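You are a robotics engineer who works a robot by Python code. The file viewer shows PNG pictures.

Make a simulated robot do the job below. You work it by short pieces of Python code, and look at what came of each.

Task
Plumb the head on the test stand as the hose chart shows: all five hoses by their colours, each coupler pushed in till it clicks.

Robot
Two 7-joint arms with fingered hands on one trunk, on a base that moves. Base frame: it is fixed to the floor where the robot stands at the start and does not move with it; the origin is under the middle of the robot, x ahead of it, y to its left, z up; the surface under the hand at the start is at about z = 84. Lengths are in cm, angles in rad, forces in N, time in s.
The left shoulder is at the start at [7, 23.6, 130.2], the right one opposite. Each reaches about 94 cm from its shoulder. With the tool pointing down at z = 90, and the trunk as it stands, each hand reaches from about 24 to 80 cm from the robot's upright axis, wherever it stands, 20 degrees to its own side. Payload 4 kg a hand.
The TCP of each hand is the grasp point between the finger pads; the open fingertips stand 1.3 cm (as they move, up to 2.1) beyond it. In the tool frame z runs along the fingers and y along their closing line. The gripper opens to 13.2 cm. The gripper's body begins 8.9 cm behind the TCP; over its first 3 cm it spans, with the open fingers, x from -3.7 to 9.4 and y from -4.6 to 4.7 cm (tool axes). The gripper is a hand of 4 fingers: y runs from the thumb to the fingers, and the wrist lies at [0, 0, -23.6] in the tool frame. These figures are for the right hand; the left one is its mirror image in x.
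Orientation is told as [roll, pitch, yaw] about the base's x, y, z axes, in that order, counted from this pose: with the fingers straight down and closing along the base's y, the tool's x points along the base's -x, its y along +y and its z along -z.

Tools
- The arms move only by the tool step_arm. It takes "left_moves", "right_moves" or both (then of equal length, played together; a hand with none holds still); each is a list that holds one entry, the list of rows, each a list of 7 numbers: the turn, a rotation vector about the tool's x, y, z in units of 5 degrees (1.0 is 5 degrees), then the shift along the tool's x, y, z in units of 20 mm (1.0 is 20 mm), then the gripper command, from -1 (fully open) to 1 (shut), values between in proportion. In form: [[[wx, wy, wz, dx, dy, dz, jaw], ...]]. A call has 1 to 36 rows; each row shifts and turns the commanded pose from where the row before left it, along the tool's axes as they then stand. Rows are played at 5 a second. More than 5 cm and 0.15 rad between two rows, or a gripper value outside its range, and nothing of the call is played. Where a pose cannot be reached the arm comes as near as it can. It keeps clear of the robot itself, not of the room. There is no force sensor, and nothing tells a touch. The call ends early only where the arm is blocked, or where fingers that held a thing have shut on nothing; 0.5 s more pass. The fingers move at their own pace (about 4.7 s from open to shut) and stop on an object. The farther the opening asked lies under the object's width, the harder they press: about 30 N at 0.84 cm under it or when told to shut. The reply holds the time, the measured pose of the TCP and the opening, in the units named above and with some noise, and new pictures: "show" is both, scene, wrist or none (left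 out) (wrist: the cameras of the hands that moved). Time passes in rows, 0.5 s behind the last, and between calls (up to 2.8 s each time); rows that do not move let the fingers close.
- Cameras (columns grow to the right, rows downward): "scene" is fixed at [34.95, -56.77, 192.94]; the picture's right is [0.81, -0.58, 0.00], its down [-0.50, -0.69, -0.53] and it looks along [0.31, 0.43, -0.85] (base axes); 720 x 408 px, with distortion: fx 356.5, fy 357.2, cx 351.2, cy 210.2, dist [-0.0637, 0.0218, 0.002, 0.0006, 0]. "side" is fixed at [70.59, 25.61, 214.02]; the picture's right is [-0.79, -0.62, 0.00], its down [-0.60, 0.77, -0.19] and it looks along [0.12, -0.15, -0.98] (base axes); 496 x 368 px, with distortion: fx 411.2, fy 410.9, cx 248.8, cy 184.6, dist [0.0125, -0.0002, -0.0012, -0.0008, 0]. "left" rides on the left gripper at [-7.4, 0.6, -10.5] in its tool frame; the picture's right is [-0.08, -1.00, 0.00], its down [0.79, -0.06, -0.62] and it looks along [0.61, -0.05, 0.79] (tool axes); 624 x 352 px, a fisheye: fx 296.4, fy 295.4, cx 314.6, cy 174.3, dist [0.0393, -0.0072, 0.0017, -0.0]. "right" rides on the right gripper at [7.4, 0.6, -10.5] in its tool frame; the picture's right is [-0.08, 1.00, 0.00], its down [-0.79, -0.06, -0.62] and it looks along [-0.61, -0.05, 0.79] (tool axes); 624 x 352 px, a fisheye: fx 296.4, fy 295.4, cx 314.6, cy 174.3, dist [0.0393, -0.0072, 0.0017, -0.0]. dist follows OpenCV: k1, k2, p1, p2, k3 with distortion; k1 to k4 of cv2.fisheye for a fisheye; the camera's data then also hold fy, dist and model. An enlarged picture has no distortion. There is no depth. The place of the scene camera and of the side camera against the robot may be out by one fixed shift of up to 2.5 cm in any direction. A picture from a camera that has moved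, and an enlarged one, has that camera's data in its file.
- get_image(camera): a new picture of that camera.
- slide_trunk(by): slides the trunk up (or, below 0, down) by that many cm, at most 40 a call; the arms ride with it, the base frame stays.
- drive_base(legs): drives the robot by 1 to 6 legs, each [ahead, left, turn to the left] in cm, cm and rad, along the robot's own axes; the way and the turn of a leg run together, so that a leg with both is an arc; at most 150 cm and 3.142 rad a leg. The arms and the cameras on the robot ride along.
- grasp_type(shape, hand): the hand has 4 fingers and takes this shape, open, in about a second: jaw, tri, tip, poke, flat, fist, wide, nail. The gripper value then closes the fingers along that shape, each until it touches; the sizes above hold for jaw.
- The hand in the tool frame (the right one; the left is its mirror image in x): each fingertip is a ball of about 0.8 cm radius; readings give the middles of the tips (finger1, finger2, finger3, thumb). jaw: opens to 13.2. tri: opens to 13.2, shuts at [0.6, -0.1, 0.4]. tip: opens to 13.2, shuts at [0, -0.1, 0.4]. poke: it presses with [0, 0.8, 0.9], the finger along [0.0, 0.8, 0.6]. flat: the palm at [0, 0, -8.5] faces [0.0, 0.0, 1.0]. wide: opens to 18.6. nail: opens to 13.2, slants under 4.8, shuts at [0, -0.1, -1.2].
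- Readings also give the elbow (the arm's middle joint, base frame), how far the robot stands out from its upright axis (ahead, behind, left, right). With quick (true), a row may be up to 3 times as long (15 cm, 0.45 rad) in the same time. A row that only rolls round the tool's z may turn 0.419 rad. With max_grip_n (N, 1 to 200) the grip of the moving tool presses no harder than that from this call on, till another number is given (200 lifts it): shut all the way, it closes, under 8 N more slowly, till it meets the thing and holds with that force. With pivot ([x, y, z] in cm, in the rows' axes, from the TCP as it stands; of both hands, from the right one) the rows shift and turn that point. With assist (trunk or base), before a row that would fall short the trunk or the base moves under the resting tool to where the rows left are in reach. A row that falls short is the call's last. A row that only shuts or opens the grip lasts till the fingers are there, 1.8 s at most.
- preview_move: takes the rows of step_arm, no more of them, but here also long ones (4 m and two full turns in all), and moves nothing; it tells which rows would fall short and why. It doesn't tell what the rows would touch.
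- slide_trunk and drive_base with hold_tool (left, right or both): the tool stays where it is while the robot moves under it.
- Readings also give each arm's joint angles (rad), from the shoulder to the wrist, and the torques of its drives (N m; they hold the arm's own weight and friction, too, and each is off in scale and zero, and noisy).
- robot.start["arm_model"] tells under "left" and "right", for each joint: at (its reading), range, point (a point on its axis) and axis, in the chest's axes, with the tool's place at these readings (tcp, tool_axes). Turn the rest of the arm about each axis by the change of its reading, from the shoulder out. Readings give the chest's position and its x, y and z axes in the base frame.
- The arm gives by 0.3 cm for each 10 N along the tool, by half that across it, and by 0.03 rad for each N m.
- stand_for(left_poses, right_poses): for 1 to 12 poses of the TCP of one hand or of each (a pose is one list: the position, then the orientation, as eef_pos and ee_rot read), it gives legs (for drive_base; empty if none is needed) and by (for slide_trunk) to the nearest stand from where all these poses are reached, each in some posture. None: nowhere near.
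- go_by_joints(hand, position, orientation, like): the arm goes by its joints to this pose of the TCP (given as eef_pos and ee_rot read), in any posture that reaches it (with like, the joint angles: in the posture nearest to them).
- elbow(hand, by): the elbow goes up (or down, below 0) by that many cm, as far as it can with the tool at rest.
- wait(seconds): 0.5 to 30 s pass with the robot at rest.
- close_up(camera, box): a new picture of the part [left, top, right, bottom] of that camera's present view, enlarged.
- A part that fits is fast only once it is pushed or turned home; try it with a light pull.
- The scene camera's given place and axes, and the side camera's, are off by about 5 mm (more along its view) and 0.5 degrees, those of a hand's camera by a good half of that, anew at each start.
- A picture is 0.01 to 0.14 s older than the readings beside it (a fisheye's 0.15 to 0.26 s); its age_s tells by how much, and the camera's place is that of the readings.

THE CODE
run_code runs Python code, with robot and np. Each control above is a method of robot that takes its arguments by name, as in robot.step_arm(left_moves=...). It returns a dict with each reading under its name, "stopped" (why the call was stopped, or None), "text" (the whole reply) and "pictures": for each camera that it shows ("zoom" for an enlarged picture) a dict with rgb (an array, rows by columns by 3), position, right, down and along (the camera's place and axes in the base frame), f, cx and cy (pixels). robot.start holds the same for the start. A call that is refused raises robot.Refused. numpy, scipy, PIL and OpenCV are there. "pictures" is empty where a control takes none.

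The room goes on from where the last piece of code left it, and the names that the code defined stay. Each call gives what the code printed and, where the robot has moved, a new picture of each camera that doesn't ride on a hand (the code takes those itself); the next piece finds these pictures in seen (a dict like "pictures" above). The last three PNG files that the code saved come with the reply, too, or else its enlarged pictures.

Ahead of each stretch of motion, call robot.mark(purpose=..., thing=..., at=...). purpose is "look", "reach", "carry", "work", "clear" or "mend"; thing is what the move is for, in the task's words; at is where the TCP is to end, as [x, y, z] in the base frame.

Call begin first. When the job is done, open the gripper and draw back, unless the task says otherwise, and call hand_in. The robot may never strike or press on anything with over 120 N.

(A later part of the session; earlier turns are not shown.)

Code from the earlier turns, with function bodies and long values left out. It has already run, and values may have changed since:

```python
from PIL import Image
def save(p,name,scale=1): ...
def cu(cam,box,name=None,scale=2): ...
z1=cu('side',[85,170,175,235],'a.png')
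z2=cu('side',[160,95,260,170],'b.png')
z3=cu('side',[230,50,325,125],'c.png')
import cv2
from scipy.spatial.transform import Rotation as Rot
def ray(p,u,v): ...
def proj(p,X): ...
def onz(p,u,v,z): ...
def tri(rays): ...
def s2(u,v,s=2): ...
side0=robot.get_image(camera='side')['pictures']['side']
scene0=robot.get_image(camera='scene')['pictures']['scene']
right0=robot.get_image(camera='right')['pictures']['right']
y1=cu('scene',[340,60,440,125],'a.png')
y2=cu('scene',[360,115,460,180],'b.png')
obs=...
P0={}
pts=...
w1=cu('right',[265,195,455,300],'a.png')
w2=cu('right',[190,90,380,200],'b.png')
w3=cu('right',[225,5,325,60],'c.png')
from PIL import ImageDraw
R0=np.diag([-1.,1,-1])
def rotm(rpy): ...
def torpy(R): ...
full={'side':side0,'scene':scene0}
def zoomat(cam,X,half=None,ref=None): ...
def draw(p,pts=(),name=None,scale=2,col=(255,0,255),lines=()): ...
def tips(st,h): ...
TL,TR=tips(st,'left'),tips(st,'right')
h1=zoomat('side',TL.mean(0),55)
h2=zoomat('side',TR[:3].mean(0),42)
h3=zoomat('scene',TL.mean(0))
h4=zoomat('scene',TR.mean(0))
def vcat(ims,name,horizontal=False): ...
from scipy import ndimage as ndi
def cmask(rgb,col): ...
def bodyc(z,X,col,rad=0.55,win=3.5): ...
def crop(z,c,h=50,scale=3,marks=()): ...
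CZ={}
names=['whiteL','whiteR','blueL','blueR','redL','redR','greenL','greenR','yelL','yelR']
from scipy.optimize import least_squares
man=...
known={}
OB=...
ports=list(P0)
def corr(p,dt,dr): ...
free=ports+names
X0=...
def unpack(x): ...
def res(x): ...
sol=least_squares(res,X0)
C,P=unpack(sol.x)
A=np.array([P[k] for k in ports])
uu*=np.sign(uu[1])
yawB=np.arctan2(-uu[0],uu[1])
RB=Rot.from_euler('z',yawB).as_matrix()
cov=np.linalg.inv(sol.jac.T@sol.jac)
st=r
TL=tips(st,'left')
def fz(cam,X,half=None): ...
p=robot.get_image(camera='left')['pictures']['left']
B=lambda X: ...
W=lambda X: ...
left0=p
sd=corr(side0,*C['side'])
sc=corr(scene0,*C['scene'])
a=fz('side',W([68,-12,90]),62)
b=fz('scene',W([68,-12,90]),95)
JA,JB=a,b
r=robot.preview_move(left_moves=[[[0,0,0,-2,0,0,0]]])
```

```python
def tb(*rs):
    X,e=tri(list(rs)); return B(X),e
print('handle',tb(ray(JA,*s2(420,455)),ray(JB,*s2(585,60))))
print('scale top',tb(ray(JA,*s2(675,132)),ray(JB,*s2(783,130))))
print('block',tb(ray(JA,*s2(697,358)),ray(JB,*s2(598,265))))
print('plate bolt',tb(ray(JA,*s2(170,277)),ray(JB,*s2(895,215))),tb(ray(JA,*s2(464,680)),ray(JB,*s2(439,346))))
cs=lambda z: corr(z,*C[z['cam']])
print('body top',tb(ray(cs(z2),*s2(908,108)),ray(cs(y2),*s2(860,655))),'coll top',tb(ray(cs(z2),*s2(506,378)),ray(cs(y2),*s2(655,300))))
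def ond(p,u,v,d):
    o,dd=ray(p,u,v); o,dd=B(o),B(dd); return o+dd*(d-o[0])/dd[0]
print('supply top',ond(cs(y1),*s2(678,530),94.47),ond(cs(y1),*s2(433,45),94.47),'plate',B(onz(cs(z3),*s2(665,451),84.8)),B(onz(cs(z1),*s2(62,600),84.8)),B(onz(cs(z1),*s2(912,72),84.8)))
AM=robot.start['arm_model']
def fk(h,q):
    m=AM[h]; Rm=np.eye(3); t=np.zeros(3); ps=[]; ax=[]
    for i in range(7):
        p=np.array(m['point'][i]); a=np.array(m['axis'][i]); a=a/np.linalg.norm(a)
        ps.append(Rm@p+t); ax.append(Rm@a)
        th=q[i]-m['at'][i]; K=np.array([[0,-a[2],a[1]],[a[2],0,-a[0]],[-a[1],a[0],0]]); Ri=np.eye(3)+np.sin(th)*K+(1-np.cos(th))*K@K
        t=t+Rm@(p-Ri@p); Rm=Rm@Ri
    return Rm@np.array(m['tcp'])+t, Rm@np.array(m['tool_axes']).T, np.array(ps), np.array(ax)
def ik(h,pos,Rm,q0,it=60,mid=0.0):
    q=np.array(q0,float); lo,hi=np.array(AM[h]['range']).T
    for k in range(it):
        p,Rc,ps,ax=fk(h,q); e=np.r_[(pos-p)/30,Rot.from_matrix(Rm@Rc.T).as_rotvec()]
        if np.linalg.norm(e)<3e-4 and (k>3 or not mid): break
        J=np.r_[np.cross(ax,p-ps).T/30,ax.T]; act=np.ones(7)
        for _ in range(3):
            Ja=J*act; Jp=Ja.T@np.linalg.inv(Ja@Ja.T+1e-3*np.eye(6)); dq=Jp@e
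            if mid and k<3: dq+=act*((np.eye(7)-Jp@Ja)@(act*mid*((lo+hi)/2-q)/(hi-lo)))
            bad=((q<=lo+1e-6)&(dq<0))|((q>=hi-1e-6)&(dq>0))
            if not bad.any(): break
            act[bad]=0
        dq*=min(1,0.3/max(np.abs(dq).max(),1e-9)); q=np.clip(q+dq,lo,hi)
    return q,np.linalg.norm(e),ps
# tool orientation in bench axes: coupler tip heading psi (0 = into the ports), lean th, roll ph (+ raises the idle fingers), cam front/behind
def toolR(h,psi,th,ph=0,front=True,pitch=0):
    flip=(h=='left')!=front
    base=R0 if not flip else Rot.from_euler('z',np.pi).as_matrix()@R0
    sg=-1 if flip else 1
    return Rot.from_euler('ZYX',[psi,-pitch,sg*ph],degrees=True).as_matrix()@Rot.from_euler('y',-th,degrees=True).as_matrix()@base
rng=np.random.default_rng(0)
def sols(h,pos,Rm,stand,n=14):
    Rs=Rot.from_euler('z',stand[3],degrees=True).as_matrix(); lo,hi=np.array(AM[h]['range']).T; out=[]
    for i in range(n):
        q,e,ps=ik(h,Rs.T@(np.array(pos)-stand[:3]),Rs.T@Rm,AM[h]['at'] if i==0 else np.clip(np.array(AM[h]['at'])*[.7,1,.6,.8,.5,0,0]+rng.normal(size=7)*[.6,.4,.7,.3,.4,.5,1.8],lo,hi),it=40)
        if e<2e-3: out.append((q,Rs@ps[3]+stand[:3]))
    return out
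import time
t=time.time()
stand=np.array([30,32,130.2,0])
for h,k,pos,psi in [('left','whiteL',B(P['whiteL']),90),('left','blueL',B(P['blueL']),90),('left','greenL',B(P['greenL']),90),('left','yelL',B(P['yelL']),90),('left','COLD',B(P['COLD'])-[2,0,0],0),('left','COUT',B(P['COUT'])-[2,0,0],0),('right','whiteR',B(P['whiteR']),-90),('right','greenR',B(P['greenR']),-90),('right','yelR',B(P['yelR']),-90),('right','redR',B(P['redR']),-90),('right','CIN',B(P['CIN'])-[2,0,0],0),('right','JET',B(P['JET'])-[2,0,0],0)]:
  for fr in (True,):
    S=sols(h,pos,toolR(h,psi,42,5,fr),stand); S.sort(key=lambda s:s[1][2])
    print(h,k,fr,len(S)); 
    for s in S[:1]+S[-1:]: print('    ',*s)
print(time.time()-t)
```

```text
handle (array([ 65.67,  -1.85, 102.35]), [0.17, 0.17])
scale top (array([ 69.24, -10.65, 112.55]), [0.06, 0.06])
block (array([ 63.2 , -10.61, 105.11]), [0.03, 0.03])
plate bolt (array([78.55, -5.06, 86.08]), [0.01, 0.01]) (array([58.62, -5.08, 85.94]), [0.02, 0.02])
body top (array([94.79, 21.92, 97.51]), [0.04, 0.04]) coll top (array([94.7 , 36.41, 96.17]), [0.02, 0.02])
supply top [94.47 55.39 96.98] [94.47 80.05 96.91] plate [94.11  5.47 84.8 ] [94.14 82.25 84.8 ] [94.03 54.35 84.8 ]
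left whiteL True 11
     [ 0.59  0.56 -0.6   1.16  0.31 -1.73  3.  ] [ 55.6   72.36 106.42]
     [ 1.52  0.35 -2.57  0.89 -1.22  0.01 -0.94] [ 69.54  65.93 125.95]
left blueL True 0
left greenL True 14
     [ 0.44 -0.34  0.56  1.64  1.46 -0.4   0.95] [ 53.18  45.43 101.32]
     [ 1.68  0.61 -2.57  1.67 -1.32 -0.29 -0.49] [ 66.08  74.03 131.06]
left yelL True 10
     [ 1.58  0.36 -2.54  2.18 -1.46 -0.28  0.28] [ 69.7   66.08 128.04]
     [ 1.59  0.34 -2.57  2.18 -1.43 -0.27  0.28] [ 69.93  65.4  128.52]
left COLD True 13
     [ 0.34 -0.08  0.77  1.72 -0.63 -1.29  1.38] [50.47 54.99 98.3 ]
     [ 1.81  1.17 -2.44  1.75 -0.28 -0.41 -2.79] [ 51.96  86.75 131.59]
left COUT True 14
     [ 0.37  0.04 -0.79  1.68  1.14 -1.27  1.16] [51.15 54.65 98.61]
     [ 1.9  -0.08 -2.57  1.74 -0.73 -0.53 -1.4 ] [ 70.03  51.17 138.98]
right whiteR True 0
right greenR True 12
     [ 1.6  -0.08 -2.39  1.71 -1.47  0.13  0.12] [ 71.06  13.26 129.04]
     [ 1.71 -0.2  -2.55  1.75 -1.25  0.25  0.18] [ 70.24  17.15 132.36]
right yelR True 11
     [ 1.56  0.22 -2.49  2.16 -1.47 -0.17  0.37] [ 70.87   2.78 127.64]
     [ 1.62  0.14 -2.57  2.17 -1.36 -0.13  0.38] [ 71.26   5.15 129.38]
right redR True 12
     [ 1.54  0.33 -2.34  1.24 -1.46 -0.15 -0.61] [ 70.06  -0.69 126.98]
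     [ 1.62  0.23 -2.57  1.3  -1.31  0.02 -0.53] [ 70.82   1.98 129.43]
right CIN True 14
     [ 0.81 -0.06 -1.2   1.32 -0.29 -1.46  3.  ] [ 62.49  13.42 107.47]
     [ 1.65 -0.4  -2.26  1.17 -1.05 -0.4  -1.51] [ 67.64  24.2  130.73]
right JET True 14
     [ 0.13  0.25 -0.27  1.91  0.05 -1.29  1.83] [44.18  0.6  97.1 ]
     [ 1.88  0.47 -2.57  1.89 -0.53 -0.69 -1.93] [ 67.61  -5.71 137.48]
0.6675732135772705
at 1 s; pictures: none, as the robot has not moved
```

```python
def ony(p,u,v,y):
    o,d=ray(p,u,v); return o+d*(y-o[1])/d[1]
for uv in [(147,287),(120,225),(75,160),(205,380),(200,395),(150,352)]: print(uv,ony(sc,*uv,-13),ony(sc,*uv,13))
bp={k:B(P[k]) for k in free}
TH=40
jobs=[('left','whiteR',bp['whiteR'],-90,False),('left','BIN',bp['BIN']-[2,0,0],0,False),('left','whiteL2',[88,57,85],90,True),('left','COUT',bp['COUT']-[2,0,0],0,True),('left','redL',bp['redL'],100,True),('left','blueL',bp['blueL'],90,True),('left','COLD',bp['COLD']-[2,0,0],0,True),('left','greenL',bp['greenL'],90,True),('left','yelL',bp['yelL'],90,True),
('right','blueR2',[89,0,85],-90,True),('right','CIN',bp['CIN']-[2,0,0],0,True),('right','greenR',bp['greenR'],-90,True),('right','yelR2',[60,8,85],-90,True),('right','JET',bp['JET']-[2,0,0],0,True)]
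def upsol(h,pos,Rm,stand,j3=-2.2):
    Rs=Rot.from_euler('z',stand[3],degrees=True).as_matrix(); best=None
    for j7 in (0,-2,2):
        q,e,ps=ik(h,Rs.T@(np.array(pos)-stand[:3]),Rs.T@Rm,[1.6,.3,j3,1.4,-1.1,0,j7],it=50)
        if best is None or e<best[1]: best=(q,e,Rs@ps[3]+stand[:3])
        if e<2e-3: break
    return best
for stand in ([34,28,130,0],[34,28,130,-10],[34,28,120,-10],[34,28,120,0],[36,32,125,-15],[36,32,115,-10],[30,22,120,0],[30,22,120,-10],[26,15,120,0],[26,15,120,-10]):
    stand=np.array(stand,float); o=[]
    for h,k,pos,psi,fr in jobs:
        q,e,el=upsol(h,pos,toolR(h,psi,TH,5,fr),stand); o.append('%s %s'%(k,'%.2f'%q[3] if e<2e-3 else 'X%.2f'%e))
    print(stand,' '.join(o))
```

```text
(147, 287) [ 14.31 -13.   122.09] [ 2.29 13.   80.66]
(120, 225) [ 19.97 -13.   142.3 ] [ 11.35  13.   112.98]
(75, 160) [ 22.23 -13.   157.04] [ 14.97  13.   136.53]
(205, 380) [ -2.51 -13.    44.16] [-24.58  13.   -43.88]
(200, 395) [-10.03 -13.    30.43] [-36.6   13.   -65.84]
(150, 352) [  0.59 -13.    93.64] [-19.63  13.    35.19]
[ 34.  28. 130.   0.] whiteR 1.41 BIN 1.82 whiteL2 1.22 COUT 1.92 redL 1.68 blueL X0.34 COLD 1.79 greenL 1.78 yelL X0.04 blueR2 1.15 CIN 1.08 greenR 1.78 yelR2 2.07 JET 1.99
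[ 34.  28. 130. -10.] whiteR 1.55 BIN 1.96 whiteL2 1.44 COUT 2.05 redL 1.84 blueL X0.20 COLD 1.87 greenL 1.87 yelL X0.09 blueR2 0.83 CIN 1.00 greenR 1.63 yelR2 1.96 JET 1.85
[ 34.  28. 120. -10.] whiteR 1.71 BIN 2.09 whiteL2 1.64 COUT 2.19 redL 2.06 blueL X0.18 COLD 1.97 greenL X0.19 yelL X0.21 blueR2 1.11 CIN 1.25 greenR 1.85 yelR2 2.18 JET 1.98
[ 34.  28. 120.   0.] whiteR 1.57 BIN 1.94 whiteL2 1.43 COUT 2.05 redL 1.90 blueL X0.32 COLD 1.90 greenL X0.04 yelL X0.07 blueR2 1.37 CIN 1.24 greenR 2.00 yelR2 2.31 JET 2.13
[ 36.  32. 125. -15.] whiteR 1.81 BIN 2.07 whiteL2 1.68 COUT 2.20 redL 2.07 blueL X0.17 COLD 2.10 greenL X0.14 yelL X0.12 blueR2 1.04 CIN 1.18 greenR 1.83 yelR2 2.15 JET 1.95
[ 36.  32. 115. -10.] whiteR 1.88 BIN 2.11 whiteL2 1.76 COUT 2.23 redL 2.18 blueL X0.23 COLD 2.12 greenL X0.36 yelL X0.26 blueR2 1.36 CIN 1.48 greenR 2.08 yelR2 2.40 JET 2.11
[ 30.  22. 120.   0.] whiteR 1.31 BIN 1.90 whiteL2 1.27 COUT 1.99 redL 1.75 blueL X0.25 COLD 1.65 greenL 1.72 yelL X0.20 blueR2 X0.00 CIN 1.04 greenR 1.72 yelR2 2.07 JET 1.94
[ 30.  22. 120. -10.] whiteR 1.46 BIN 2.06 whiteL2 1.48 COUT 2.12 redL X0.01 blueL X0.14 COLD 1.73 greenL X0.09 yelL X0.35 blueR2 X0.07 CIN X0.16 greenR X0.05 yelR2 1.93 JET 1.78
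[ 26.  15. 120.   0.] whiteR 0.91 BIN 1.83 whiteL2 1.03 COUT 1.88 redL 1.55 blueL X0.19 COLD 1.31 greenL 1.42 yelL X0.17 blueR2 X0.11 CIN X0.20 greenR X0.06 yelR2 1.76 JET 1.69
[ 26.  15. 120. -10.] whiteR 1.11 BIN 1.99 whiteL2 1.27 COUT 2.01 redL X0.04 blueL X0.12 COLD 1.41 greenL 1.51 yelL X0.30 blueR2 X0.21 CIN X0.36 greenR X0.20 yelR2 X0.10 JET 1.52
at 1 s; pictures: none, as the robot has not moved
```

```python
def best_margin(h,pos,Rm,stand,q0=None,steps=25):
    Rs=Rot.from_euler('z',stand[3],degrees=True).as_matrix(); pc=Rs.T@(np.array(pos)-stand[:3]); Rc=Rs.T@Rm
    lo,hi=np.array(AM[h]['range']).T
    q,e,el=upsol(h,pos,Rm,stand)
    if e>2e-3: q,e,el=upsol(h,pos,Rm,stand,-1.3)
    if e>2e-3: return -e,q,el
    mg=lambda q: np.min(np.r_[q-lo,hi-q,(q[3]-0.4)])
    best=(mg(q),q,el)
    for sg in (1,-1):
        qq=q.copy(); prev=None
        for i in range(steps):
            p,R_,ps,ax=fk(h,qq); J=np.r_[np.cross(ax,p-ps).T/30,ax.T]; n=np.linalg.svd(J)[2][-1]
            n=n*sg*np.sign(n[2]) if prev is None else n*np.sign(n@prev); prev=n
            qq,e,ps=ik(h,pc,Rc,np.clip(qq+0.15*n,lo,hi),it=6); m=mg(qq)
            if e>2e-3 or m<best[0]-0.02 or m<=0: break
            if m>best[0]: best=(m,qq,Rs@ps[3]+stand[:3])
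    return best
J_={j[1]:j for j in jobs}
J_['WARM']=('left','WARM',bp['WARM']-[2,0,0],0,True); J_['redR2']=('right','redR2',[82,8,85],-80,True)
def table(stands,keys,TH=40):
  for stand in stands:
    stand=np.array(stand,float); o=[]
    for k in keys:
        h,_,pos,psi,fr=J_[k]; m,q,el=best_margin(h,pos,toolR(h,psi,TH,5,fr),stand); o.append('%s %.2f'%(k,m))
    print(stand,' '.join(o))
table([[d,s,z,hd] for d,s in ((26,18),(31,20),(32,26)) for z in (125,135) for hd in (-20,-30,-40)],['whiteR','BIN','whiteL2','COUT','redL','WARM','blueL'])
table([[d,s,z,hd] for d,s in ((28,22),(32,26)) for z in (125,135) for hd in (0,10,20)],['COLD','greenL','yelL','blueR2','CIN','redR2','greenR','yelR2','JET'])
```

```text
[ 26.  18. 125. -20.] whiteR 0.54 BIN 0.47 whiteL2 0.03 COUT 0.46 redL -0.03 WARM 0.47 blueL -0.08
[ 26.  18. 125. -30.] whiteR 0.55 BIN 0.36 whiteL2 0.01 COUT 0.35 redL -0.13 WARM 0.48 blueL -0.03
[ 26.  18. 125. -40.] whiteR 0.76 BIN 0.26 whiteL2 -0.06 COUT 0.28 redL -0.20 WARM 0.50 blueL 0.00
[ 26.  18. 135. -20.] whiteR 0.58 BIN 0.62 whiteL2 0.15 COUT 0.57 redL 0.11 WARM 0.38 blueL -0.10
[ 26.  18. 135. -30.] whiteR 0.70 BIN 0.51 whiteL2 0.16 COUT 0.51 redL 0.12 WARM 0.54 blueL -0.02
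[ 26.  18. 135. -40.] whiteR 0.77 BIN 0.42 whiteL2 0.19 COUT 0.44 redL 0.15 WARM 0.67 blueL 0.05
[ 31.  20. 125. -20.] whiteR 0.59 BIN 0.33 whiteL2 0.00 COUT 0.30 redL -0.07 WARM 0.42 blueL -0.04
[ 31.  20. 125. -30.] whiteR 0.85 BIN 0.21 whiteL2 -0.04 COUT 0.20 redL -0.17 WARM 0.42 blueL 0.00
[ 31.  20. 125. -40.] whiteR 0.65 BIN 0.11 whiteL2 -0.13 COUT 0.13 redL -0.22 WARM 0.47 blueL 0.00
[ 31.  20. 135. -20.] whiteR 0.78 BIN 0.49 whiteL2 0.11 COUT 0.47 redL 0.10 WARM 0.41 blueL -0.06
[ 31.  20. 135. -30.] whiteR 0.97 BIN 0.38 whiteL2 0.11 COUT 0.37 redL 0.10 WARM 0.51 blueL 0.01
[ 31.  20. 135. -40.] whiteR 0.91 BIN 0.30 whiteL2 0.13 COUT 0.30 redL 0.13 WARM 0.59 blueL 0.06
[ 32.  26. 125. -20.] whiteR 0.68 BIN 0.35 whiteL2 0.03 COUT 0.28 redL 0.00 WARM 0.42 blueL -0.09
[ 32.  26. 125. -30.] whiteR 0.79 BIN 0.23 whiteL2 -0.02 COUT 0.19 redL -0.12 WARM 0.39 blueL -0.03
[ 32.  26. 125. -40.] whiteR 0.65 BIN 0.13 whiteL2 -0.12 COUT 0.10 redL -0.20 WARM 0.40 blueL 0.01
[ 32.  26. 135. -20.] whiteR 0.83 BIN 0.53 whiteL2 0.12 COUT 0.49 redL 0.07 WARM 0.41 blueL -0.12
[ 32.  26. 135. -30.] whiteR 1.00 BIN 0.41 whiteL2 0.11 COUT 0.38 redL 0.09 WARM 0.47 blueL -0.04
[ 32.  26. 135. -40.] whiteR 0.89 BIN 0.31 whiteL2 0.11 COUT 0.29 redL 0.11 WARM 0.52 blueL 0.03
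[ 28.  22. 125.   0.] COLD 0.10 greenL 0.11 yelL -0.08 blueR2 -0.03 CIN 0.00 redR2 0.04 greenR 0.06 yelR2 0.11 JET 0.44
[ 28.  22. 125.  10.] COLD 0.18 greenL 0.12 yelL 0.00 blueR2 0.01 CIN 0.19 redR2 0.07 greenR 0.12 yelR2 0.19 JET 0.37
[ 28.  22. 125.  20.] COLD 0.21 greenL 0.17 yelL 0.07 blueR2 0.01 CIN 0.22 redR2 0.06 greenR 0.11 yelR2 0.15 JET 0.32
[ 28.  22. 135.   0.] COLD 0.12 greenL 0.23 yelL 0.04 blueR2 -0.07 CIN -0.03 redR2 0.01 greenR 0.03 yelR2 0.09 JET 0.62
[ 28.  22. 135.  10.] COLD 0.19 greenL 0.24 yelL 0.07 blueR2 0.03 CIN 0.19 redR2 0.07 greenR 0.08 yelR2 0.09 JET 0.58
[ 28.  22. 135.  20.] COLD 0.21 greenL 0.26 yelL 0.09 blueR2 0.08 CIN 0.42 redR2 0.09 greenR 0.09 yelR2 0.10 JET 0.58
[ 32.  26. 125.   0.] COLD 0.10 greenL 0.03 yelL -0.09 blueR2 0.01 CIN 0.12 redR2 0.08 greenR 0.12 yelR2 0.16 JET 0.45
[ 32.  26. 125.  10.] COLD 0.20 greenL 0.10 yelL 0.00 blueR2 0.02 CIN 0.14 redR2 0.09 greenR 0.14 yelR2 0.19 JET 0.38
[ 32.  26. 125.  20.] COLD 0.23 greenL 0.11 yelL 0.03 blueR2 0.01 CIN 0.25 redR2 0.06 greenR 0.11 yelR2 0.16 JET 0.28
[ 32.  26. 135.   0.] COLD 0.12 greenL 0.18 yelL 0.00 blueR2 0.04 CIN 0.14 redR2 0.07 greenR 0.08 yelR2 0.10 JET 0.64
[ 32.  26. 135.  10.] COLD 0.17 greenL 0.20 yelL 0.00 blueR2 0.08 CIN 0.34 redR2 0.08 greenR 0.09 yelR2 0.11 JET 0.58
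[ 32.  26. 135.  20.] COLD 0.21 greenL 0.19 yelL 0.04 blueR2 0.09 CIN 0.26 redR2 0.09 greenR 0.10 yelR2 0.11 JET 0.46
at 1 s; pictures: none, as the robot has not moved
```

```python
def table(stands,keys,TH=35,ph=0):
  for stand in stands:
    stand=np.array(stand,float); o=[]; mm=9
    for k in keys:
        h,_,pos,psi,fr=J_[k]; m,q,el=best_margin(h,pos,toolR(h,psi,TH,ph,fr),stand); o.append('%s %.2f'%(k,m)); mm=min(mm,m)
    print(stand,'%.2f |'%mm,' '.join(o))
table([[d,s,z,hd] for d,s in ((24,10),(27,15),(30,20)) for z in (134,140) for hd in (-25,-35,-45)],['whiteR','BIN','whiteL2','COUT','redL','WARM','blueL'])
table([[d,s,z,hd] for d,s in ((28,22),(31,26),(33,30)) for z in (134,140) for hd in (8,16)],['COLD','greenL','yelL','blueR2','CIN','redR2','greenR','yelR2','JET'])
a=fz('side',W([90,-55,100]),62); b=fz('scene',W([90,-55,100]),95); draw(a,[],'a.png',1.5); draw(b,[],'b.png',1.5)
```

```text
[ 24.  10. 134. -25.] 0.10 | whiteR 0.49 BIN 0.65 whiteL2 0.28 COUT 0.42 redL 0.21 WARM 0.51 blueL 0.10
[ 24.  10. 134. -35.] 0.12 | whiteR 0.59 BIN 0.54 whiteL2 0.32 COUT 0.58 redL 0.40 WARM 0.68 blueL 0.12
[ 24.  10. 134. -45.] -0.04 | whiteR -0.04 BIN 0.48 whiteL2 0.47 COUT 0.56 redL 0.74 WARM 0.11 blueL 0.14
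[ 24.  10. 140. -25.] 0.13 | whiteR 0.31 BIN 0.76 whiteL2 0.38 COUT 0.41 redL 0.35 WARM 0.34 blueL 0.13
[ 24.  10. 140. -35.] 0.16 | whiteR 0.37 BIN 0.67 whiteL2 0.45 COUT 0.52 redL 0.45 WARM 0.34 blueL 0.16
[ 24.  10. 140. -45.] 0.20 | whiteR 0.33 BIN 0.61 whiteL2 0.56 COUT 0.69 redL 0.66 WARM 0.30 blueL 0.20
[ 27.  15. 134. -25.] 0.09 | whiteR 0.79 BIN 0.56 whiteL2 0.22 COUT 0.54 redL 0.14 WARM 0.57 blueL 0.09
[ 27.  15. 134. -35.] 0.12 | whiteR 0.89 BIN 0.47 whiteL2 0.24 COUT 0.46 redL 0.17 WARM 0.71 blueL 0.12
[ 27.  15. 134. -45.] 0.11 | whiteR 0.83 BIN 0.37 whiteL2 0.40 COUT 0.42 redL 0.64 WARM 0.20 blueL 0.11
[ 27.  15. 140. -25.] 0.11 | whiteR 0.64 BIN 0.67 whiteL2 0.32 COUT 0.47 redL 0.28 WARM 0.39 blueL 0.11
[ 27.  15. 140. -35.] 0.16 | whiteR 0.71 BIN 0.58 whiteL2 0.37 COUT 0.48 redL 0.36 WARM 0.65 blueL 0.16
[ 27.  15. 140. -45.] 0.01 | whiteR 0.65 BIN 0.50 whiteL2 0.47 COUT 0.56 redL 0.56 WARM 0.01 blueL 0.20
[ 30.  20. 134. -25.] 0.06 | whiteR 0.88 BIN 0.49 whiteL2 0.17 COUT 0.45 redL 0.12 WARM 0.57 blueL 0.06
[ 30.  20. 134. -35.] 0.09 | whiteR 0.90 BIN 0.40 whiteL2 0.17 COUT 0.36 redL 0.11 WARM 0.64 blueL 0.09
[ 30.  20. 134. -45.] 0.12 | whiteR 0.82 BIN 0.29 whiteL2 0.20 COUT 0.31 redL 0.50 WARM 0.63 blueL 0.12
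[ 30.  20. 140. -25.] 0.08 | whiteR 0.88 BIN 0.61 whiteL2 0.25 COUT 0.56 redL 0.22 WARM 0.44 blueL 0.08
[ 30.  20. 140. -35.] 0.12 | whiteR 0.95 BIN 0.51 whiteL2 0.30 COUT 0.49 redL 0.29 WARM 0.59 blueL 0.12
[ 30.  20. 140. -45.] 0.04 | whiteR 0.92 BIN 0.43 whiteL2 0.38 COUT 0.44 redL 0.45 WARM 0.04 blueL 0.15
[ 28.  22. 134.   8.] 0.09 | COLD 0.22 greenL 0.32 yelL 0.09 blueR2 0.12 CIN 0.17 redR2 0.13 greenR 0.14 yelR2 0.13 JET 0.59
[ 28.  22. 134.  16.] 0.10 | COLD 0.21 greenL 0.31 yelL 0.10 blueR2 0.13 CIN 0.36 redR2 0.14 greenR 0.13 yelR2 0.13 JET 0.61
[ 28.  22. 140.   8.] 0.11 | COLD 0.22 greenL 0.40 yelL 0.19 blueR2 0.15 CIN 0.11 redR2 0.14 greenR 0.13 yelR2 0.12 JET 0.69
[ 28.  22. 140.  16.] 0.14 | COLD 0.22 greenL 0.40 yelL 0.19 blueR2 0.16 CIN 0.34 redR2 0.15 greenR 0.15 yelR2 0.14 JET 0.72
[ 31.  26. 134.   8.] 0.06 | COLD 0.22 greenL 0.24 yelL 0.06 blueR2 0.14 CIN 0.32 redR2 0.14 greenR 0.13 yelR2 0.10 JET 0.62
[ 31.  26. 134.  16.] 0.09 | COLD 0.23 greenL 0.26 yelL 0.09 blueR2 0.14 CIN 0.31 redR2 0.14 greenR 0.11 yelR2 0.10 JET 0.53
[ 31.  26. 140.   8.] 0.09 | COLD 0.22 greenL 0.32 yelL 0.09 blueR2 0.17 CIN 0.31 redR2 0.15 greenR 0.13 yelR2 0.11 JET 0.65
[ 31.  26. 140.  16.] 0.10 | COLD 0.22 greenL 0.33 yelL 0.11 blueR2 0.18 CIN 0.48 redR2 0.15 greenR 0.13 yelR2 0.10 JET 0.64
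[ 33.  30. 134.   8.] 0.01 | COLD 0.23 greenL 0.20 yelL 0.01 blueR2 0.16 CIN 0.29 redR2 0.13 greenR 0.10 yelR2 0.10 JET 0.55
[ 33.  30. 134.  16.] 0.05 | COLD 0.28 greenL 0.19 yelL 0.05 blueR2 0.16 CIN 0.35 redR2 0.11 greenR 0.12 yelR2 0.10 JET 0.46
[ 33.  30. 140.   8.] 0.06 | COLD 0.22 greenL 0.28 yelL 0.09 blueR2 0.19 CIN 0.44 redR2 0.16 greenR 0.10 yelR2 0.06 JET 0.59
[ 33.  30. 140.  16.] 0.08 | COLD 0.25 greenL 0.29 yelL 0.08 blueR2 0.20 CIN 0.39 redR2 0.16 greenR 0.10 yelR2 0.08 JET 0.56
at 1 s; pictures: a.png, b.png
```

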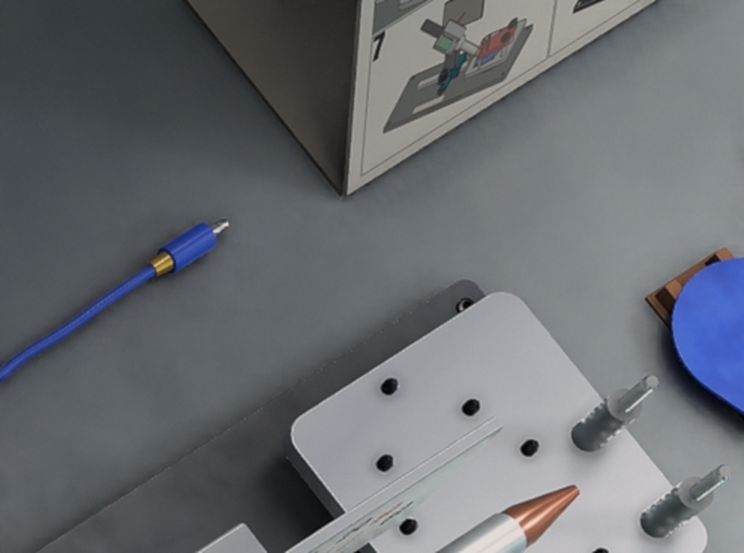

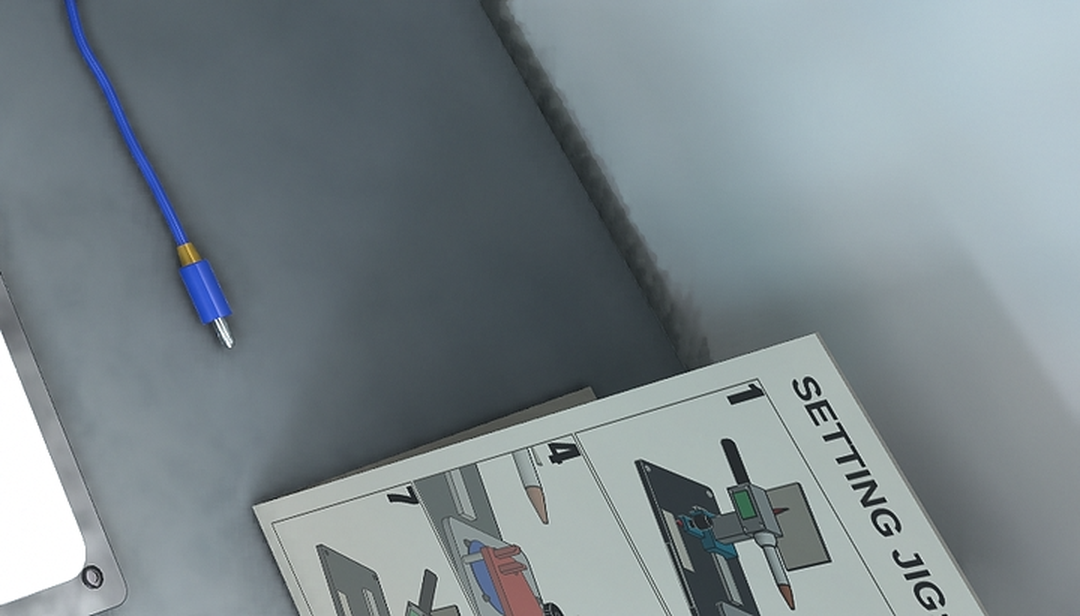

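```python
def leg_to(st,d,s,hd):
    x,y,a=st['robot x, y, heading']; T=W([d,s,0])[:2]; th=yawB+np.radians(hd)-a
    dl=np.array([[np.cos(a),np.sin(a)],[-np.sin(a),np.cos(a)]])@(T-[x,y])
    V=np.array([[np.sin(th),-(1-np.cos(th))],[1-np.cos(th),np.sin(th)]])/th
    return [*map(float,np.linalg.solve(V,dl)),float(th)]
robot.mark(purpose='reach',thing='white hose coupler',at=[float(a) for a in P['whiteR']])
st=robot.slide_trunk(by=10)
lg=leg_to(st,26.5,19,-32); print(lg)
st=robot.drive_base(legs=[lg]); print(st['text'])
print(B([*st['robot x, y, heading'][:2],0]),np.degrees(st['robot x, y, heading'][2]-yawB),B(st['left_eef_pos']),B(st['right_eef_pos']))
```

```text
[25.4102046237668, 22.462753252671558, -0.8912454406588208]
time: 5.9
left_eef_pos: [75.27, -12.07, 128.09]
left_ee_rot: [-0.002, 0.003, -0.882]
left_width: 13.2
left_shape: tip
left_fingertips: [[-2.27, 10.34, -1.16], [0.02, 7.41, 0.52], [2.31, 10.07, -0.99], [0.04, -7.58, 0.44]]
left_joint angles: [2.365, 0.733, -1.932, 2.089, -1.463, 0.592, -1.861]
left_joint torques: [14.23, -3.44, 8.6, -3.86, 0.11, 0.02, -0.13]
left_elbow: [83.07, 16.27, 159.25]
right_eef_pos: [54.82, -41.68, 128.69]
right_ee_rot: [-0.002, 0.003, -0.884]
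right_width: 13.21
right_shape: jaw
right_fingertips: [[2.35, 7.41, 0.48], [-0.04, 7.43, 0.49], [-2.3, 7.47, 0.47], [0.0, -7.57, 0.34]]
right_joint angles: [2.248, 0.421, -1.962, 1.618, -1.463, 0.602, 1.108]
right_joint torques: [20.7, -0.03, 6.55, -6.08, -0.16, 0.02, 0.01]
right_elbow: [25.43, -38.88, 159.79]
trunk travel left (down, up): [-88.1, 5.9]
robot x, y, heading: [31.45, 9.31, -0.883]
stands out: [59.6, 28.8, 52.3, 42.8]
chest position: [31.86, 8.77, 140.13]
chest axes: [[0.6338, -0.7735, -0.0042], [0.7735, 0.6338, -0.0006], [0.0031, -0.0029, 1.0]]
[26.72 19.02  0.  ] -31.64216260905017 [ 75.11  13.03 128.09] [ 65.38 -21.62 128.69]
at 6 s; pictures: scene, side
```

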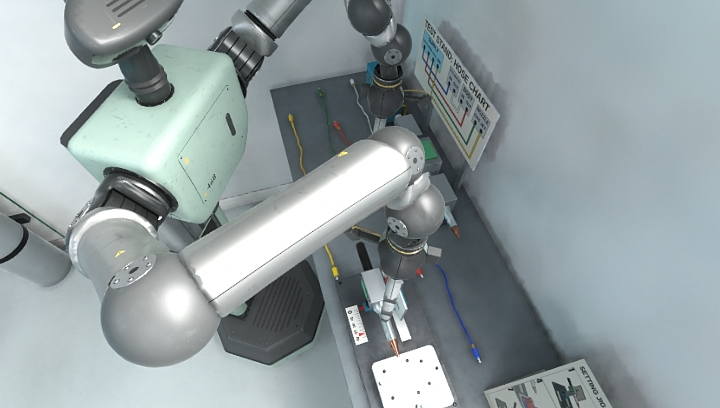

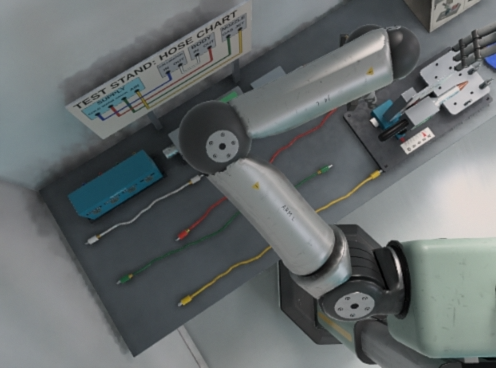

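```python
DIM=dict(Lb=2.8,Rb=0.9,Lt=1.4,Rt=0.38,Lf=1.1,Rf0=0.62,Rf1=0.45)
def unit(v): v=np.array(v,float); return v/np.linalg.norm(v)
def solids(D):
    h=D['Lb']/2
    return [(-h,h,D['Rb'],D['Rb']),(h,h+D['Lt']-0.2,D['Rt'],D['Rt']),(h+D['Lt']-0.2,h+D['Lt'],D['Rt'],D['Rt']*0.55),(-h-D['Lf'],-h,D['Rf1'],D['Rf0']),(-h-D['Lf']-2,-h-D['Lf'],0.34,0.34)]
def contour(c,a,o,D):
    """points and tangents of the model's edges seen from o"""
    v=o-c; va=v@a; e1=v-va*a; rho=np.linalg.norm(e1); e1=e1/rho; e2=np.cross(a,e1); S=solids(D); X=[];T=[]
    for (t0,t1,r0,r1),n in zip((S[0],S[1],S[3]),(12,6,5)):
        k=(r1-r0)/(t1-t0); ca=np.clip((r0+k*(va-t0))/rho,-1,1); sa=np.sqrt(1-ca*ca)
        for sg in (1,-1):
            e=ca*e1+sg*sa*e2
            for f in np.linspace(.12,.88,n): X.append(c+a*(t0+f*(t1-t0))+e*(r0+f*(r1-r0))); T.append(a+k*e)
    for t,r,n in ((S[0][0],S[0][2],28),(S[0][1],S[0][2],28),(S[3][1],S[3][3],16),(S[3][0],S[3][2],12),(S[2][1],S[2][3],8)):
        for f in (np.arange(n)+.5)/n*2*np.pi: X.append(c+a*t+r*(np.cos(f)*e1+np.sin(f)*e2)); T.append(-np.sin(f)*e1+np.cos(f)*e2)
    return np.array(X),np.array(T)
def visible(X,c,a,o,D,balls=()):
    d=o-X; d/=np.linalg.norm(d,axis=1)[:,None]; s=np.arange(.08,7,.06); Q=X[:,None]+d[:,None]*s[None,:,None]; Qc=Q-c
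    t=Qc@a; r=np.linalg.norm(Qc-t[...,None]*a,axis=2); hid=np.zeros(len(X),bool)
    for t0,t1,r0,r1 in solids(D): hid|=((t>t0+.004)&(t<t1-.004)&(r<r0+(t-t0)/(t1-t0)*(r1-r0)-.01)).any(1)
    for b,rb in balls: hid|=(np.linalg.norm(Q-b,axis=2)<rb).any(1)
    return ~hid
def labimg(z):
    if 'lab' not in z:
        L=cv2.cvtColor(np.asarray(z['rgb']).astype(np.float32)/255,cv2.COLOR_RGB2Lab); z['lab']=cv2.GaussianBlur(L,(0,0),0.8)
    return z['lab']
def axis_of(psi,pit): return np.array([np.cos(pit)*np.cos(psi),np.cos(pit)*np.sin(psi),np.sin(pit)])
def match(z,c,a,D,w_cm,balls=()):
    o=np.array(z['position']); X,T=contour(c,a,o,D); vis=visible(X,c,a,o,D,balls)
    uv=proj(z,X); t=proj(z,X+.01*T)-uv; tn=np.linalg.norm(t,axis=1); k=z['f']/((c-o)@z['along']); n=np.c_[-t[:,1],t[:,0]]/tn[:,None]
    H,Wd=z['rgb'].shape[:2]; w=max(w_cm*k,2.0); vis&=(tn>.004*k)&(uv[:,0]>w)&(uv[:,1]>w)&(uv[:,0]<Wd-w-1)&(uv[:,1]<H-w-1)
    s=np.arange(-w-1,w+1.01,.25); G=uv[:,None]+n[:,None]*s[None,:,None]; L=labimg(z)
    pr=np.stack([ndi.map_coordinates(L[...,i],[G[...,1],G[...,0]],order=1,mode='nearest') for i in range(3)],-1)
    g=np.linalg.norm(pr[:,8:]-pr[:,:-8],axis=2); ss=s[4:-4]; j=np.argmax(g*np.exp(-.5*(ss/(1.6*w))**2),1); gm=g[np.arange(len(j)),j]
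    ok=vis&(j>0)&(j<len(ss)-1)&(gm>3.5)
    return ok,uv+n*ss[j][:,None],n,np.minimum(gm/12,1)
def fitc(views,c,psi,pit=0,D=None,prior=None,ws=(.35,.25,.15,.1,.06),balls=(),dims=(),shift=()):
    """views: pictures in one frame. prior: sigmas for x,y,z,psi,pit. shift: views allowed a free image shift"""
    D=dict(D or DIM); x0=np.r_[c,psi,pit,[D[k] for k in dims],np.zeros(2*len(shift))]; x=x0.copy(); sg=np.r_[prior if prior is not None else [2,2,2,.5,.5],[.3]*len(dims),[20]*(2*len(shift))]
    def vw(x,i):
        z=views[i]
        if i in shift:
            labimg(z); z=dict(z); j=5+len(dims)+2*list(shift).index(i); z['cx']=z['cx']+x[j]; z['cy']=z['cy']+x[j+1]
        return z
    def Dx(x): return {**D,**dict(zip(dims,x[5:]))}
    for w in ws:
        M=[match(vw(x,i),x[:3],axis_of(*x[3:5]),Dx(x),w,balls) for i in range(len(views))]
        def rs(x):
            r=[]
            for i,(ok,e,n,wt) in enumerate(M):
                z=vw(x,i); X,_=contour(x[:3],axis_of(*x[3:5]),np.array(z['position']),Dx(x)); q=(((proj(z,X)-e)*n).sum(1))[ok]
                k=max(.7,.3*w*z['f']/np.linalg.norm(x[:3]-z['position'])); r.append(wt[ok]*np.sign(q)*k*np.sqrt(np.log1p((q/k)**2)))
            return np.r_[np.concatenate(r),(x-x0)/sg]
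        so=least_squares(rs,x,max_nfev=15); x=so.x
    sdv=np.sqrt(np.diag(np.linalg.inv(so.jac.T@so.jac)))
    return dict(c=x[:3],psi=x[3],pit=x[4],a=axis_of(*x[3:5]),D=Dx(x),n=[int(m[0].sum()) for m in M],rms=float(np.sqrt((so.fun**2).mean())),sd=sdv,views=[vw(x,i) for i in range(len(views))],balls=balls,x=x)
def showfit(F,i,size=500,extra=(),span=3.6):
    z=F['views'][i]; o=np.array(z['position']); X,_=contour(F['c'],F['a'],o,F['D']); X=X[visible(X,F['c'],F['a'],o,F['D'],F['balls'])]
    c=proj(z,F['c']+F['a']*(.8 if len(extra) else 0)); h=int(min(span*z['f']/((F['c']-o)@z['along']),312)); l,t=int(c[0])-h,int(c[1])-h; sc_=size/(2*h)
    im=Image.fromarray(np.asarray(z['rgb']).astype(np.uint8)).crop((l,t,l+2*h,t+2*h)).resize((size,size),Image.LANCZOS); d=ImageDraw.Draw(im)
    for u,v in (np.atleast_2d(proj(z,X))-[l,t]+.5)*sc_-.5: d.ellipse([u-1,v-1,u+1,v+1],fill=(0,255,255))
    for E in extra:
        u,v=(proj(z,E)-[l,t]+.5)*sc_-.5; d.line([u-6,v,u+6,v],fill=(255,0,255),width=2); d.line([u,v-6,u,v+6],fill=(255,0,255),width=2)
    return im
def toB(z):
    q=dict(z)
    for a in ('position','right','down','along'): q[a]=B(z[a])
    return q
w4=cs(w3)
print([B(onz(w4,*s2(u,v),85.02)) for u,v in [(458,605),(568,637),(790,696),(870,717),(579,566),(556,707)]])
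F=fitc([toB(w4)],bp['yelR'],np.radians(-84),0,prior=[1,1,.001,.3,.05],dims=list(DIM)); print(F['c'],np.degrees([F['psi'],F['pit']]),{k:round(v,3) for k,v in F['D'].items()},F['rms'],F['n'])
showfit(F,0,900).save('a.png')
```

```text
[array([58.27, -3.58, 85.02]), array([58.29, -2.22, 85.02]), array([58.25,  0.55, 85.02]), array([58.24,  1.57, 85.02]), array([57.48, -2.2 , 85.02]), array([59.11, -2.25, 85.02])]
[58.27 -0.84 85.02] [-90.15   0.29] {'Lb': np.float64(2.78), 'Rb': np.float64(0.799), 'Lt': np.float64(1.582), 'Rt': np.float64(0.157), 'Lf': np.float64(1.091), 'Rf0': np.float64(0.534), 'Rf1': np.float64(0.401)} 0.3382150487534114 [85]
at 6 s; pictures: a.png
```

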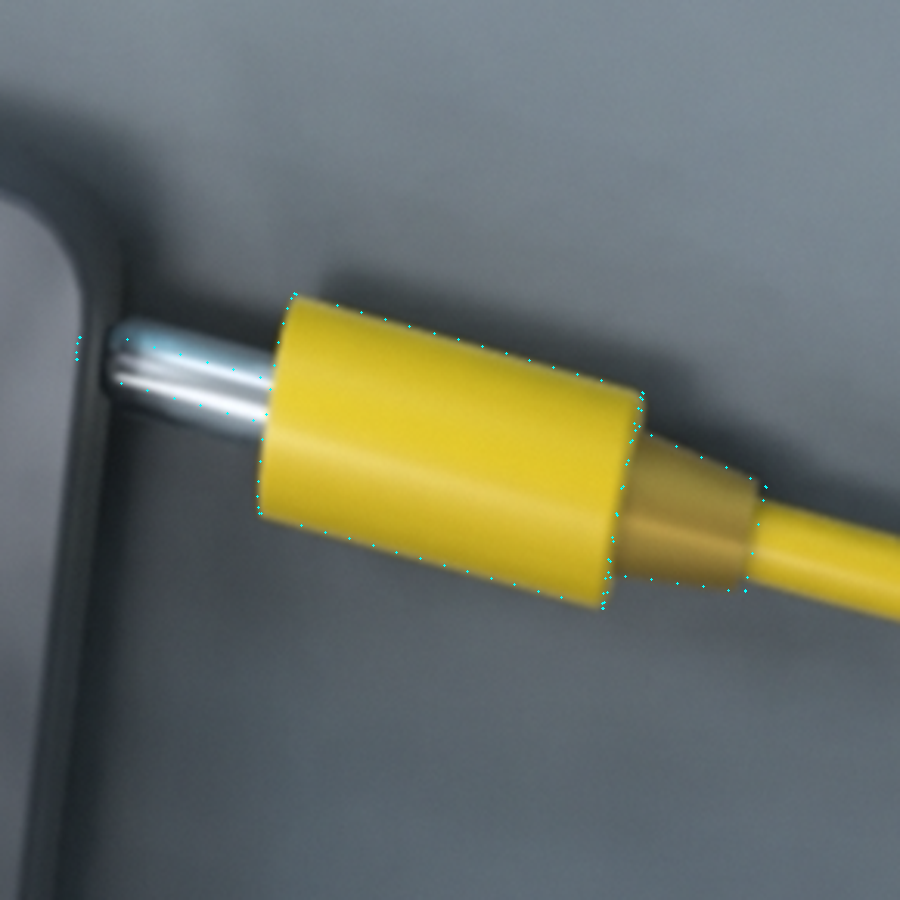

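```python
DIM=dict(Lb=2.8,Rb=0.8,Lt=1.4,Rt=0.33,Lf=1.0,Rf0=0.55,Rf1=0.4)
_match=match
USE=np.r_[np.ones(24),np.zeros(12),np.ones(10+28+28+16+12),np.zeros(8)].astype(bool)
def match(z,c,a,D,w,balls=()):
    ok,e,n,wt=_match(z,c,a,D,w,balls); return ok&USE,e,n,wt
CP={}; ims=[]
for k in names:
    vs=[toB(cs(CZ[k,c][0])) for c in (('side','scene') if k!='yelL' else ('side',))]
    F=fitc(vs,bp[k],np.radians((90 if k[-1]=='L' else -90)+(7 if 'red' in k else 0)),0,prior=[1,1,.02,.3,.03],ws=(.25,.15,.1,.06)); CP[k]=F
    print(k,F['c'],np.degrees([F['psi'],F['pit']]),round(F['rms'],2),F['n']); ims.append(showfit(F,0,300))
vcat([vcat(ims[:5],None,True),vcat(ims[5:],None,True)],'a.png')
# ---- motion helpers, all in bench axes
from scipy.interpolate import PchipInterpolator
from scipy.spatial.transform import RotationSpline
def meas(h,s=None):
    s=s or st; return B(s[h+'_eef_pos']),RB.T@rotm(s[h+'_ee_rot'])
cmd={h:meas(h) for h in ('left','right')}; jaw={'left':-1.,'right':-1.}
jw=lambda w: float(np.clip(1-2*w/13.2,-1,1))
def path(h,wps,v=3.0,wv=0.12,n=None,start=None):
    """wps: list of (pos,R,jaw or None); smooth, eased"""
    p0,Rs=start or cmd[h]; Ps=[p0]; Rl=[Rs]; Js=[jaw[h]]
    for p,R_,j in wps: Ps.append(np.array(p,float)); Rl.append(Rl[-1] if R_ is None else R_); Js.append(Js[-1] if j is None else j)
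    Rr=Rot.from_matrix(np.array(Rl)); Ps=np.array(Ps)
    dt=np.maximum(np.maximum(np.linalg.norm(np.diff(Ps,axis=0),axis=1)/v,(Rr[:-1].inv()*Rr[1:]).magnitude()/wv),.3); T=np.r_[0,np.cumsum(dt)]
    ref=Rr.mean(); rv=(ref.inv()*Rr).as_rotvec()
    fp,fr,fj=PchipInterpolator(T,Ps),PchipInterpolator(T,rv),PchipInterpolator(T,Js)
    N=n or int(np.ceil(T[-1]))+1
    while True:
        w=np.minimum(np.minimum(np.arange(N)+1,N-np.arange(N))/2.2,1); tt=np.cumsum(w)/w.sum()*T[-1]
        out=[(fp(t),(ref*Rot.from_rotvec(fr(t))).as_matrix(),float(np.clip(fj(t),-1,1))) for t in tt]
        rw=np.array(torows(h,out,start))
        if n or (np.linalg.norm(rw[:,:3],axis=1).max()*np.radians(5)<.147 and np.linalg.norm(rw[:,3:6],axis=1).max()*2<4.8): return out
        N+=1
def torows(h,poses,start=None):
    p,R_=start or cmd[h]; rows=[]
    for q,Q,j in poses:
        rows.append([*map(float,Rot.from_matrix(R_.T@Q).as_rotvec()/np.radians(5)),*map(float,R_.T@(q-p)/2),j]); p,R_=q,Q
    return rows
def chest():
    return B(st['chest position']),RB.T@np.array(st['chest axes']).T
def sim(h,poses,every=4):
    c,Rc=chest(); q=np.array(st[h+'_joint angles'])
    for i,(p,R_,j) in enumerate(poses):
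        q,e,ps=ik(h,Rc.T@(p-c),Rc.T@R_,q,mid=.1)
        if i%every==0 or i==len(poses)-1 or e>3e-3: print(i,q,'err %.3f'%e,'elbow',Rc@ps[3]+c,'wrist',Rc@ps[4]+c)
def prev(**kw): print(robot.preview_move(**{h+'_moves':[torows(h,p)] for h,p in kw.items()})['text'])
LOG=[]
def go(opts={},**kw):
    global st
    st=robot.step_arm(**{h+'_moves':[torows(h,p)] for h,p in kw.items()},**opts); LOG.append(st)
    for h,p in kw.items():
        cmd[h]=(p[-1][0],p[-1][1]); jaw[h]=p[-1][2]; m=meas(h)
        print(h,'t',st['time'],'rows',len(p),'at',m[0],'err',m[0]-cmd[h][0],np.degrees(Rot.from_matrix(m[1]@cmd[h][1].T).as_rotvec()),'w',st[h+'_width'],'tips',st[h+'_fingertips'])
        print('   q',st[h+'_joint angles'],'tq',st[h+'_joint torques'],'elbow',B(st[h+'_elbow']),'chest z',st['chest position'][2])
    if st['stopped']: print('STOPPED',st['stopped']); print(st['text'])
    extra=[l for l in st['text'].split('\n') if not l.startswith(('left_','right_','time','trunk travel','robot x','stands out','chest'))]
    if extra: print(extra)
TH=35
F=CP['whiteR']; Rg=toolR('left',np.degrees(F['psi']),TH,0,False); g=F['c']-0.55*F['a']-Rg[:,2]*0.8
pl=path('left',[(g+[-3,0,16],Rot.from_euler('z',-18,degrees=True).as_matrix()@toolR('left',np.degrees(F['psi']),30,0,False),jw(4.2)),(g+[0,0,4.5],Rg,jw(3.4))])
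sim('left',pl)
Rr=toolR('right',-90-46,20,0,True)
pr=path('right',[([47,-22,124],Rr,None)],n=len(pl)); sim('right',pr)
prev(left=pl,right=pr); print(W(pl[-1][0])+np.array(st['left_fingertips'])@(RB@Rg).T)
```

```text
whiteL [89.32 83.94 85.01] [88.73  1.71] 0.42 [71, 87]
whiteR [88.21 47.6  85.01] [-91.85   0.65] 0.25 [64, 73]
blueL [89.83 22.5  85.01] [90.44 -0.05] 0.33 [63, 81]
blueR [ 90.04 -35.79  85.  ] [-89.31  -0.96] 0.36 [77, 64]
redL [75.53 60.07 85.02] [96.87  0.32] 0.29 [68, 82]
redR [83.68 -7.71 85.  ] [-83.22   0.27] 0.4 [86, 66]
greenL [73.72 81.63 85.02] [85.76  0.5 ] 0.33 [73, 81]
greenR [68.49 11.53 85.  ] [-94.45   1.74] 0.35 [69, 77]
yelL [58.24 69.5  85.02] [89.94  1.46] 0.3 [65]
yelR [58.25 -0.81 85.01] [-90.08  -0.05] 0.36 [73, 65]
0 [ 2.37  0.78 -1.97  2.09 -1.47  0.6  -1.85] err 0.000 elbow [ 73.52  43.94 158.53] wrist [ 71.81  15.81 157.94]
4 [ 2.72  1.13 -2.51  2.13 -1.47  0.62 -1.75] err 0.000 elbow [ 68.97  56.53 154.16] wrist [ 78.75  30.1  153.57]
5 [ 2.72  1.18 -2.57  2.08 -1.47  0.59 -1.71] err 0.060 elbow [ 69.    57.5  152.49] wrist [ 80.8   31.91 151.57]
6 [ 2.64  1.23 -2.57  2.02 -1.47  0.55 -1.68] err 0.130 elbow [ 69.44  58.07 150.43] wrist [ 83.31  33.56 149.09]
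7 [ 2.57  1.29 -2.57  1.93 -1.47  0.52 -1.68] err 0.180 elbow [ 69.56  58.8  148.25] wrist [ 86.01  35.98 146.35]
8 [ 2.51  1.35 -2.57  1.83 -1.47  0.5  -1.7 ] err 0.209 elbow [ 69.35  59.63 146.17] wrist [ 88.5   39.11 143.55]
9 [ 2.46  1.4  -2.57  1.72 -1.47  0.5  -1.73] err 0.216 elbow [ 68.88  60.45 144.36] wrist [ 90.48  42.66 140.93]
10 [ 2.41  1.45 -2.57  1.63 -1.47  0.5  -1.76] err 0.206 elbow [ 68.28  61.21 142.84] wrist [ 91.83  46.31 138.6 ]
11 [ 2.38  1.49 -2.57  1.54 -1.47  0.51 -1.78] err 0.180 elbow [ 67.57  61.92 141.55] wrist [ 92.55  49.81 136.62]
12 [ 2.36  1.54 -2.57  1.47 -1.47  0.51 -1.78] err 0.143 elbow [ 66.73  62.63 140.33] wrist [ 92.68  53.   134.95]
16 [ 1.2   1.66 -1.66  1.45 -1.08  0.62 -1.48] err 0.000 elbow [ 63.61  64.82 139.83] wrist [ 88.72  59.71 128.07]
20 [ 0.83  1.53 -1.68  1.29 -0.46  0.74 -1.07] err 0.000 elbow [ 66.12  62.89 136.74] wrist [ 86.15  61.77 116.93]
0 [ 2.24  0.42 -1.97  1.61 -1.47  0.6   1.07] err 0.000 elbow [ 37.   -28.6  159.65] wrist [ 63.02 -17.77 158.7 ]
4 [ 2.28  0.44 -2.02  1.72 -1.47  0.64  0.84] err 0.000 elbow [ 35.72 -28.79 160.44] wrist [ 61.24 -17.14 157.61]
8 [ 2.33  0.46 -2.07  1.83 -1.47  0.66  0.63] err 0.000 elbow [ 34.51 -28.86 161.22] wrist [ 59.19 -16.12 156.37]
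12 [ 2.37  0.48 -2.1   1.96 -1.47  0.65  0.42] err 0.000 elbow [ 33.34 -28.92 161.89] wrist [ 56.78 -14.81 155.04]
16 [ 2.4   0.5  -2.12  2.1  -1.47  0.63  0.24] err 0.000 elbow [ 32.19 -29.03 162.41] wrist [ 53.9  -13.31 153.66]
20 [ 2.42  0.52 -2.12  2.23 -1.47  0.59  0.1 ] err 0.000 elbow [ 31.23 -29.19 162.72] wrist [ 51.08 -11.98 152.47]
left hand would fall short: row 6, 7, 8, 9, 10, 11 (row 6: joint 3, 5 at its end (1 is at the shoulder); short by 2.9 cm and 0.105 rad; another posture of the arm reaches the last pose; with assist the robot looks for a place from which the rows are in reach)
left fingertips at the last pose, as now bent (base frame): [[90.5, 23.5, 89.9], [92.1, 19.8, 89.9], [89.3, 19.8, 92.4], [106.2, 14.5, 90.0]]
right fingertips at the last pose, as now bent (base frame): [[32.0, -30.3, 124.4], [33.9, -29.4, 123.6], [35.9, -28.5, 122.9], [40.3, -42.9, 123.7]]
[[ 90.48  23.35  89.8 ]
 [ 92.21  19.65  89.74]
 [ 89.36  19.65  92.29]
 [106.23  14.36  89.82]]
at 6 s; pictures: scene, side, a.png
```

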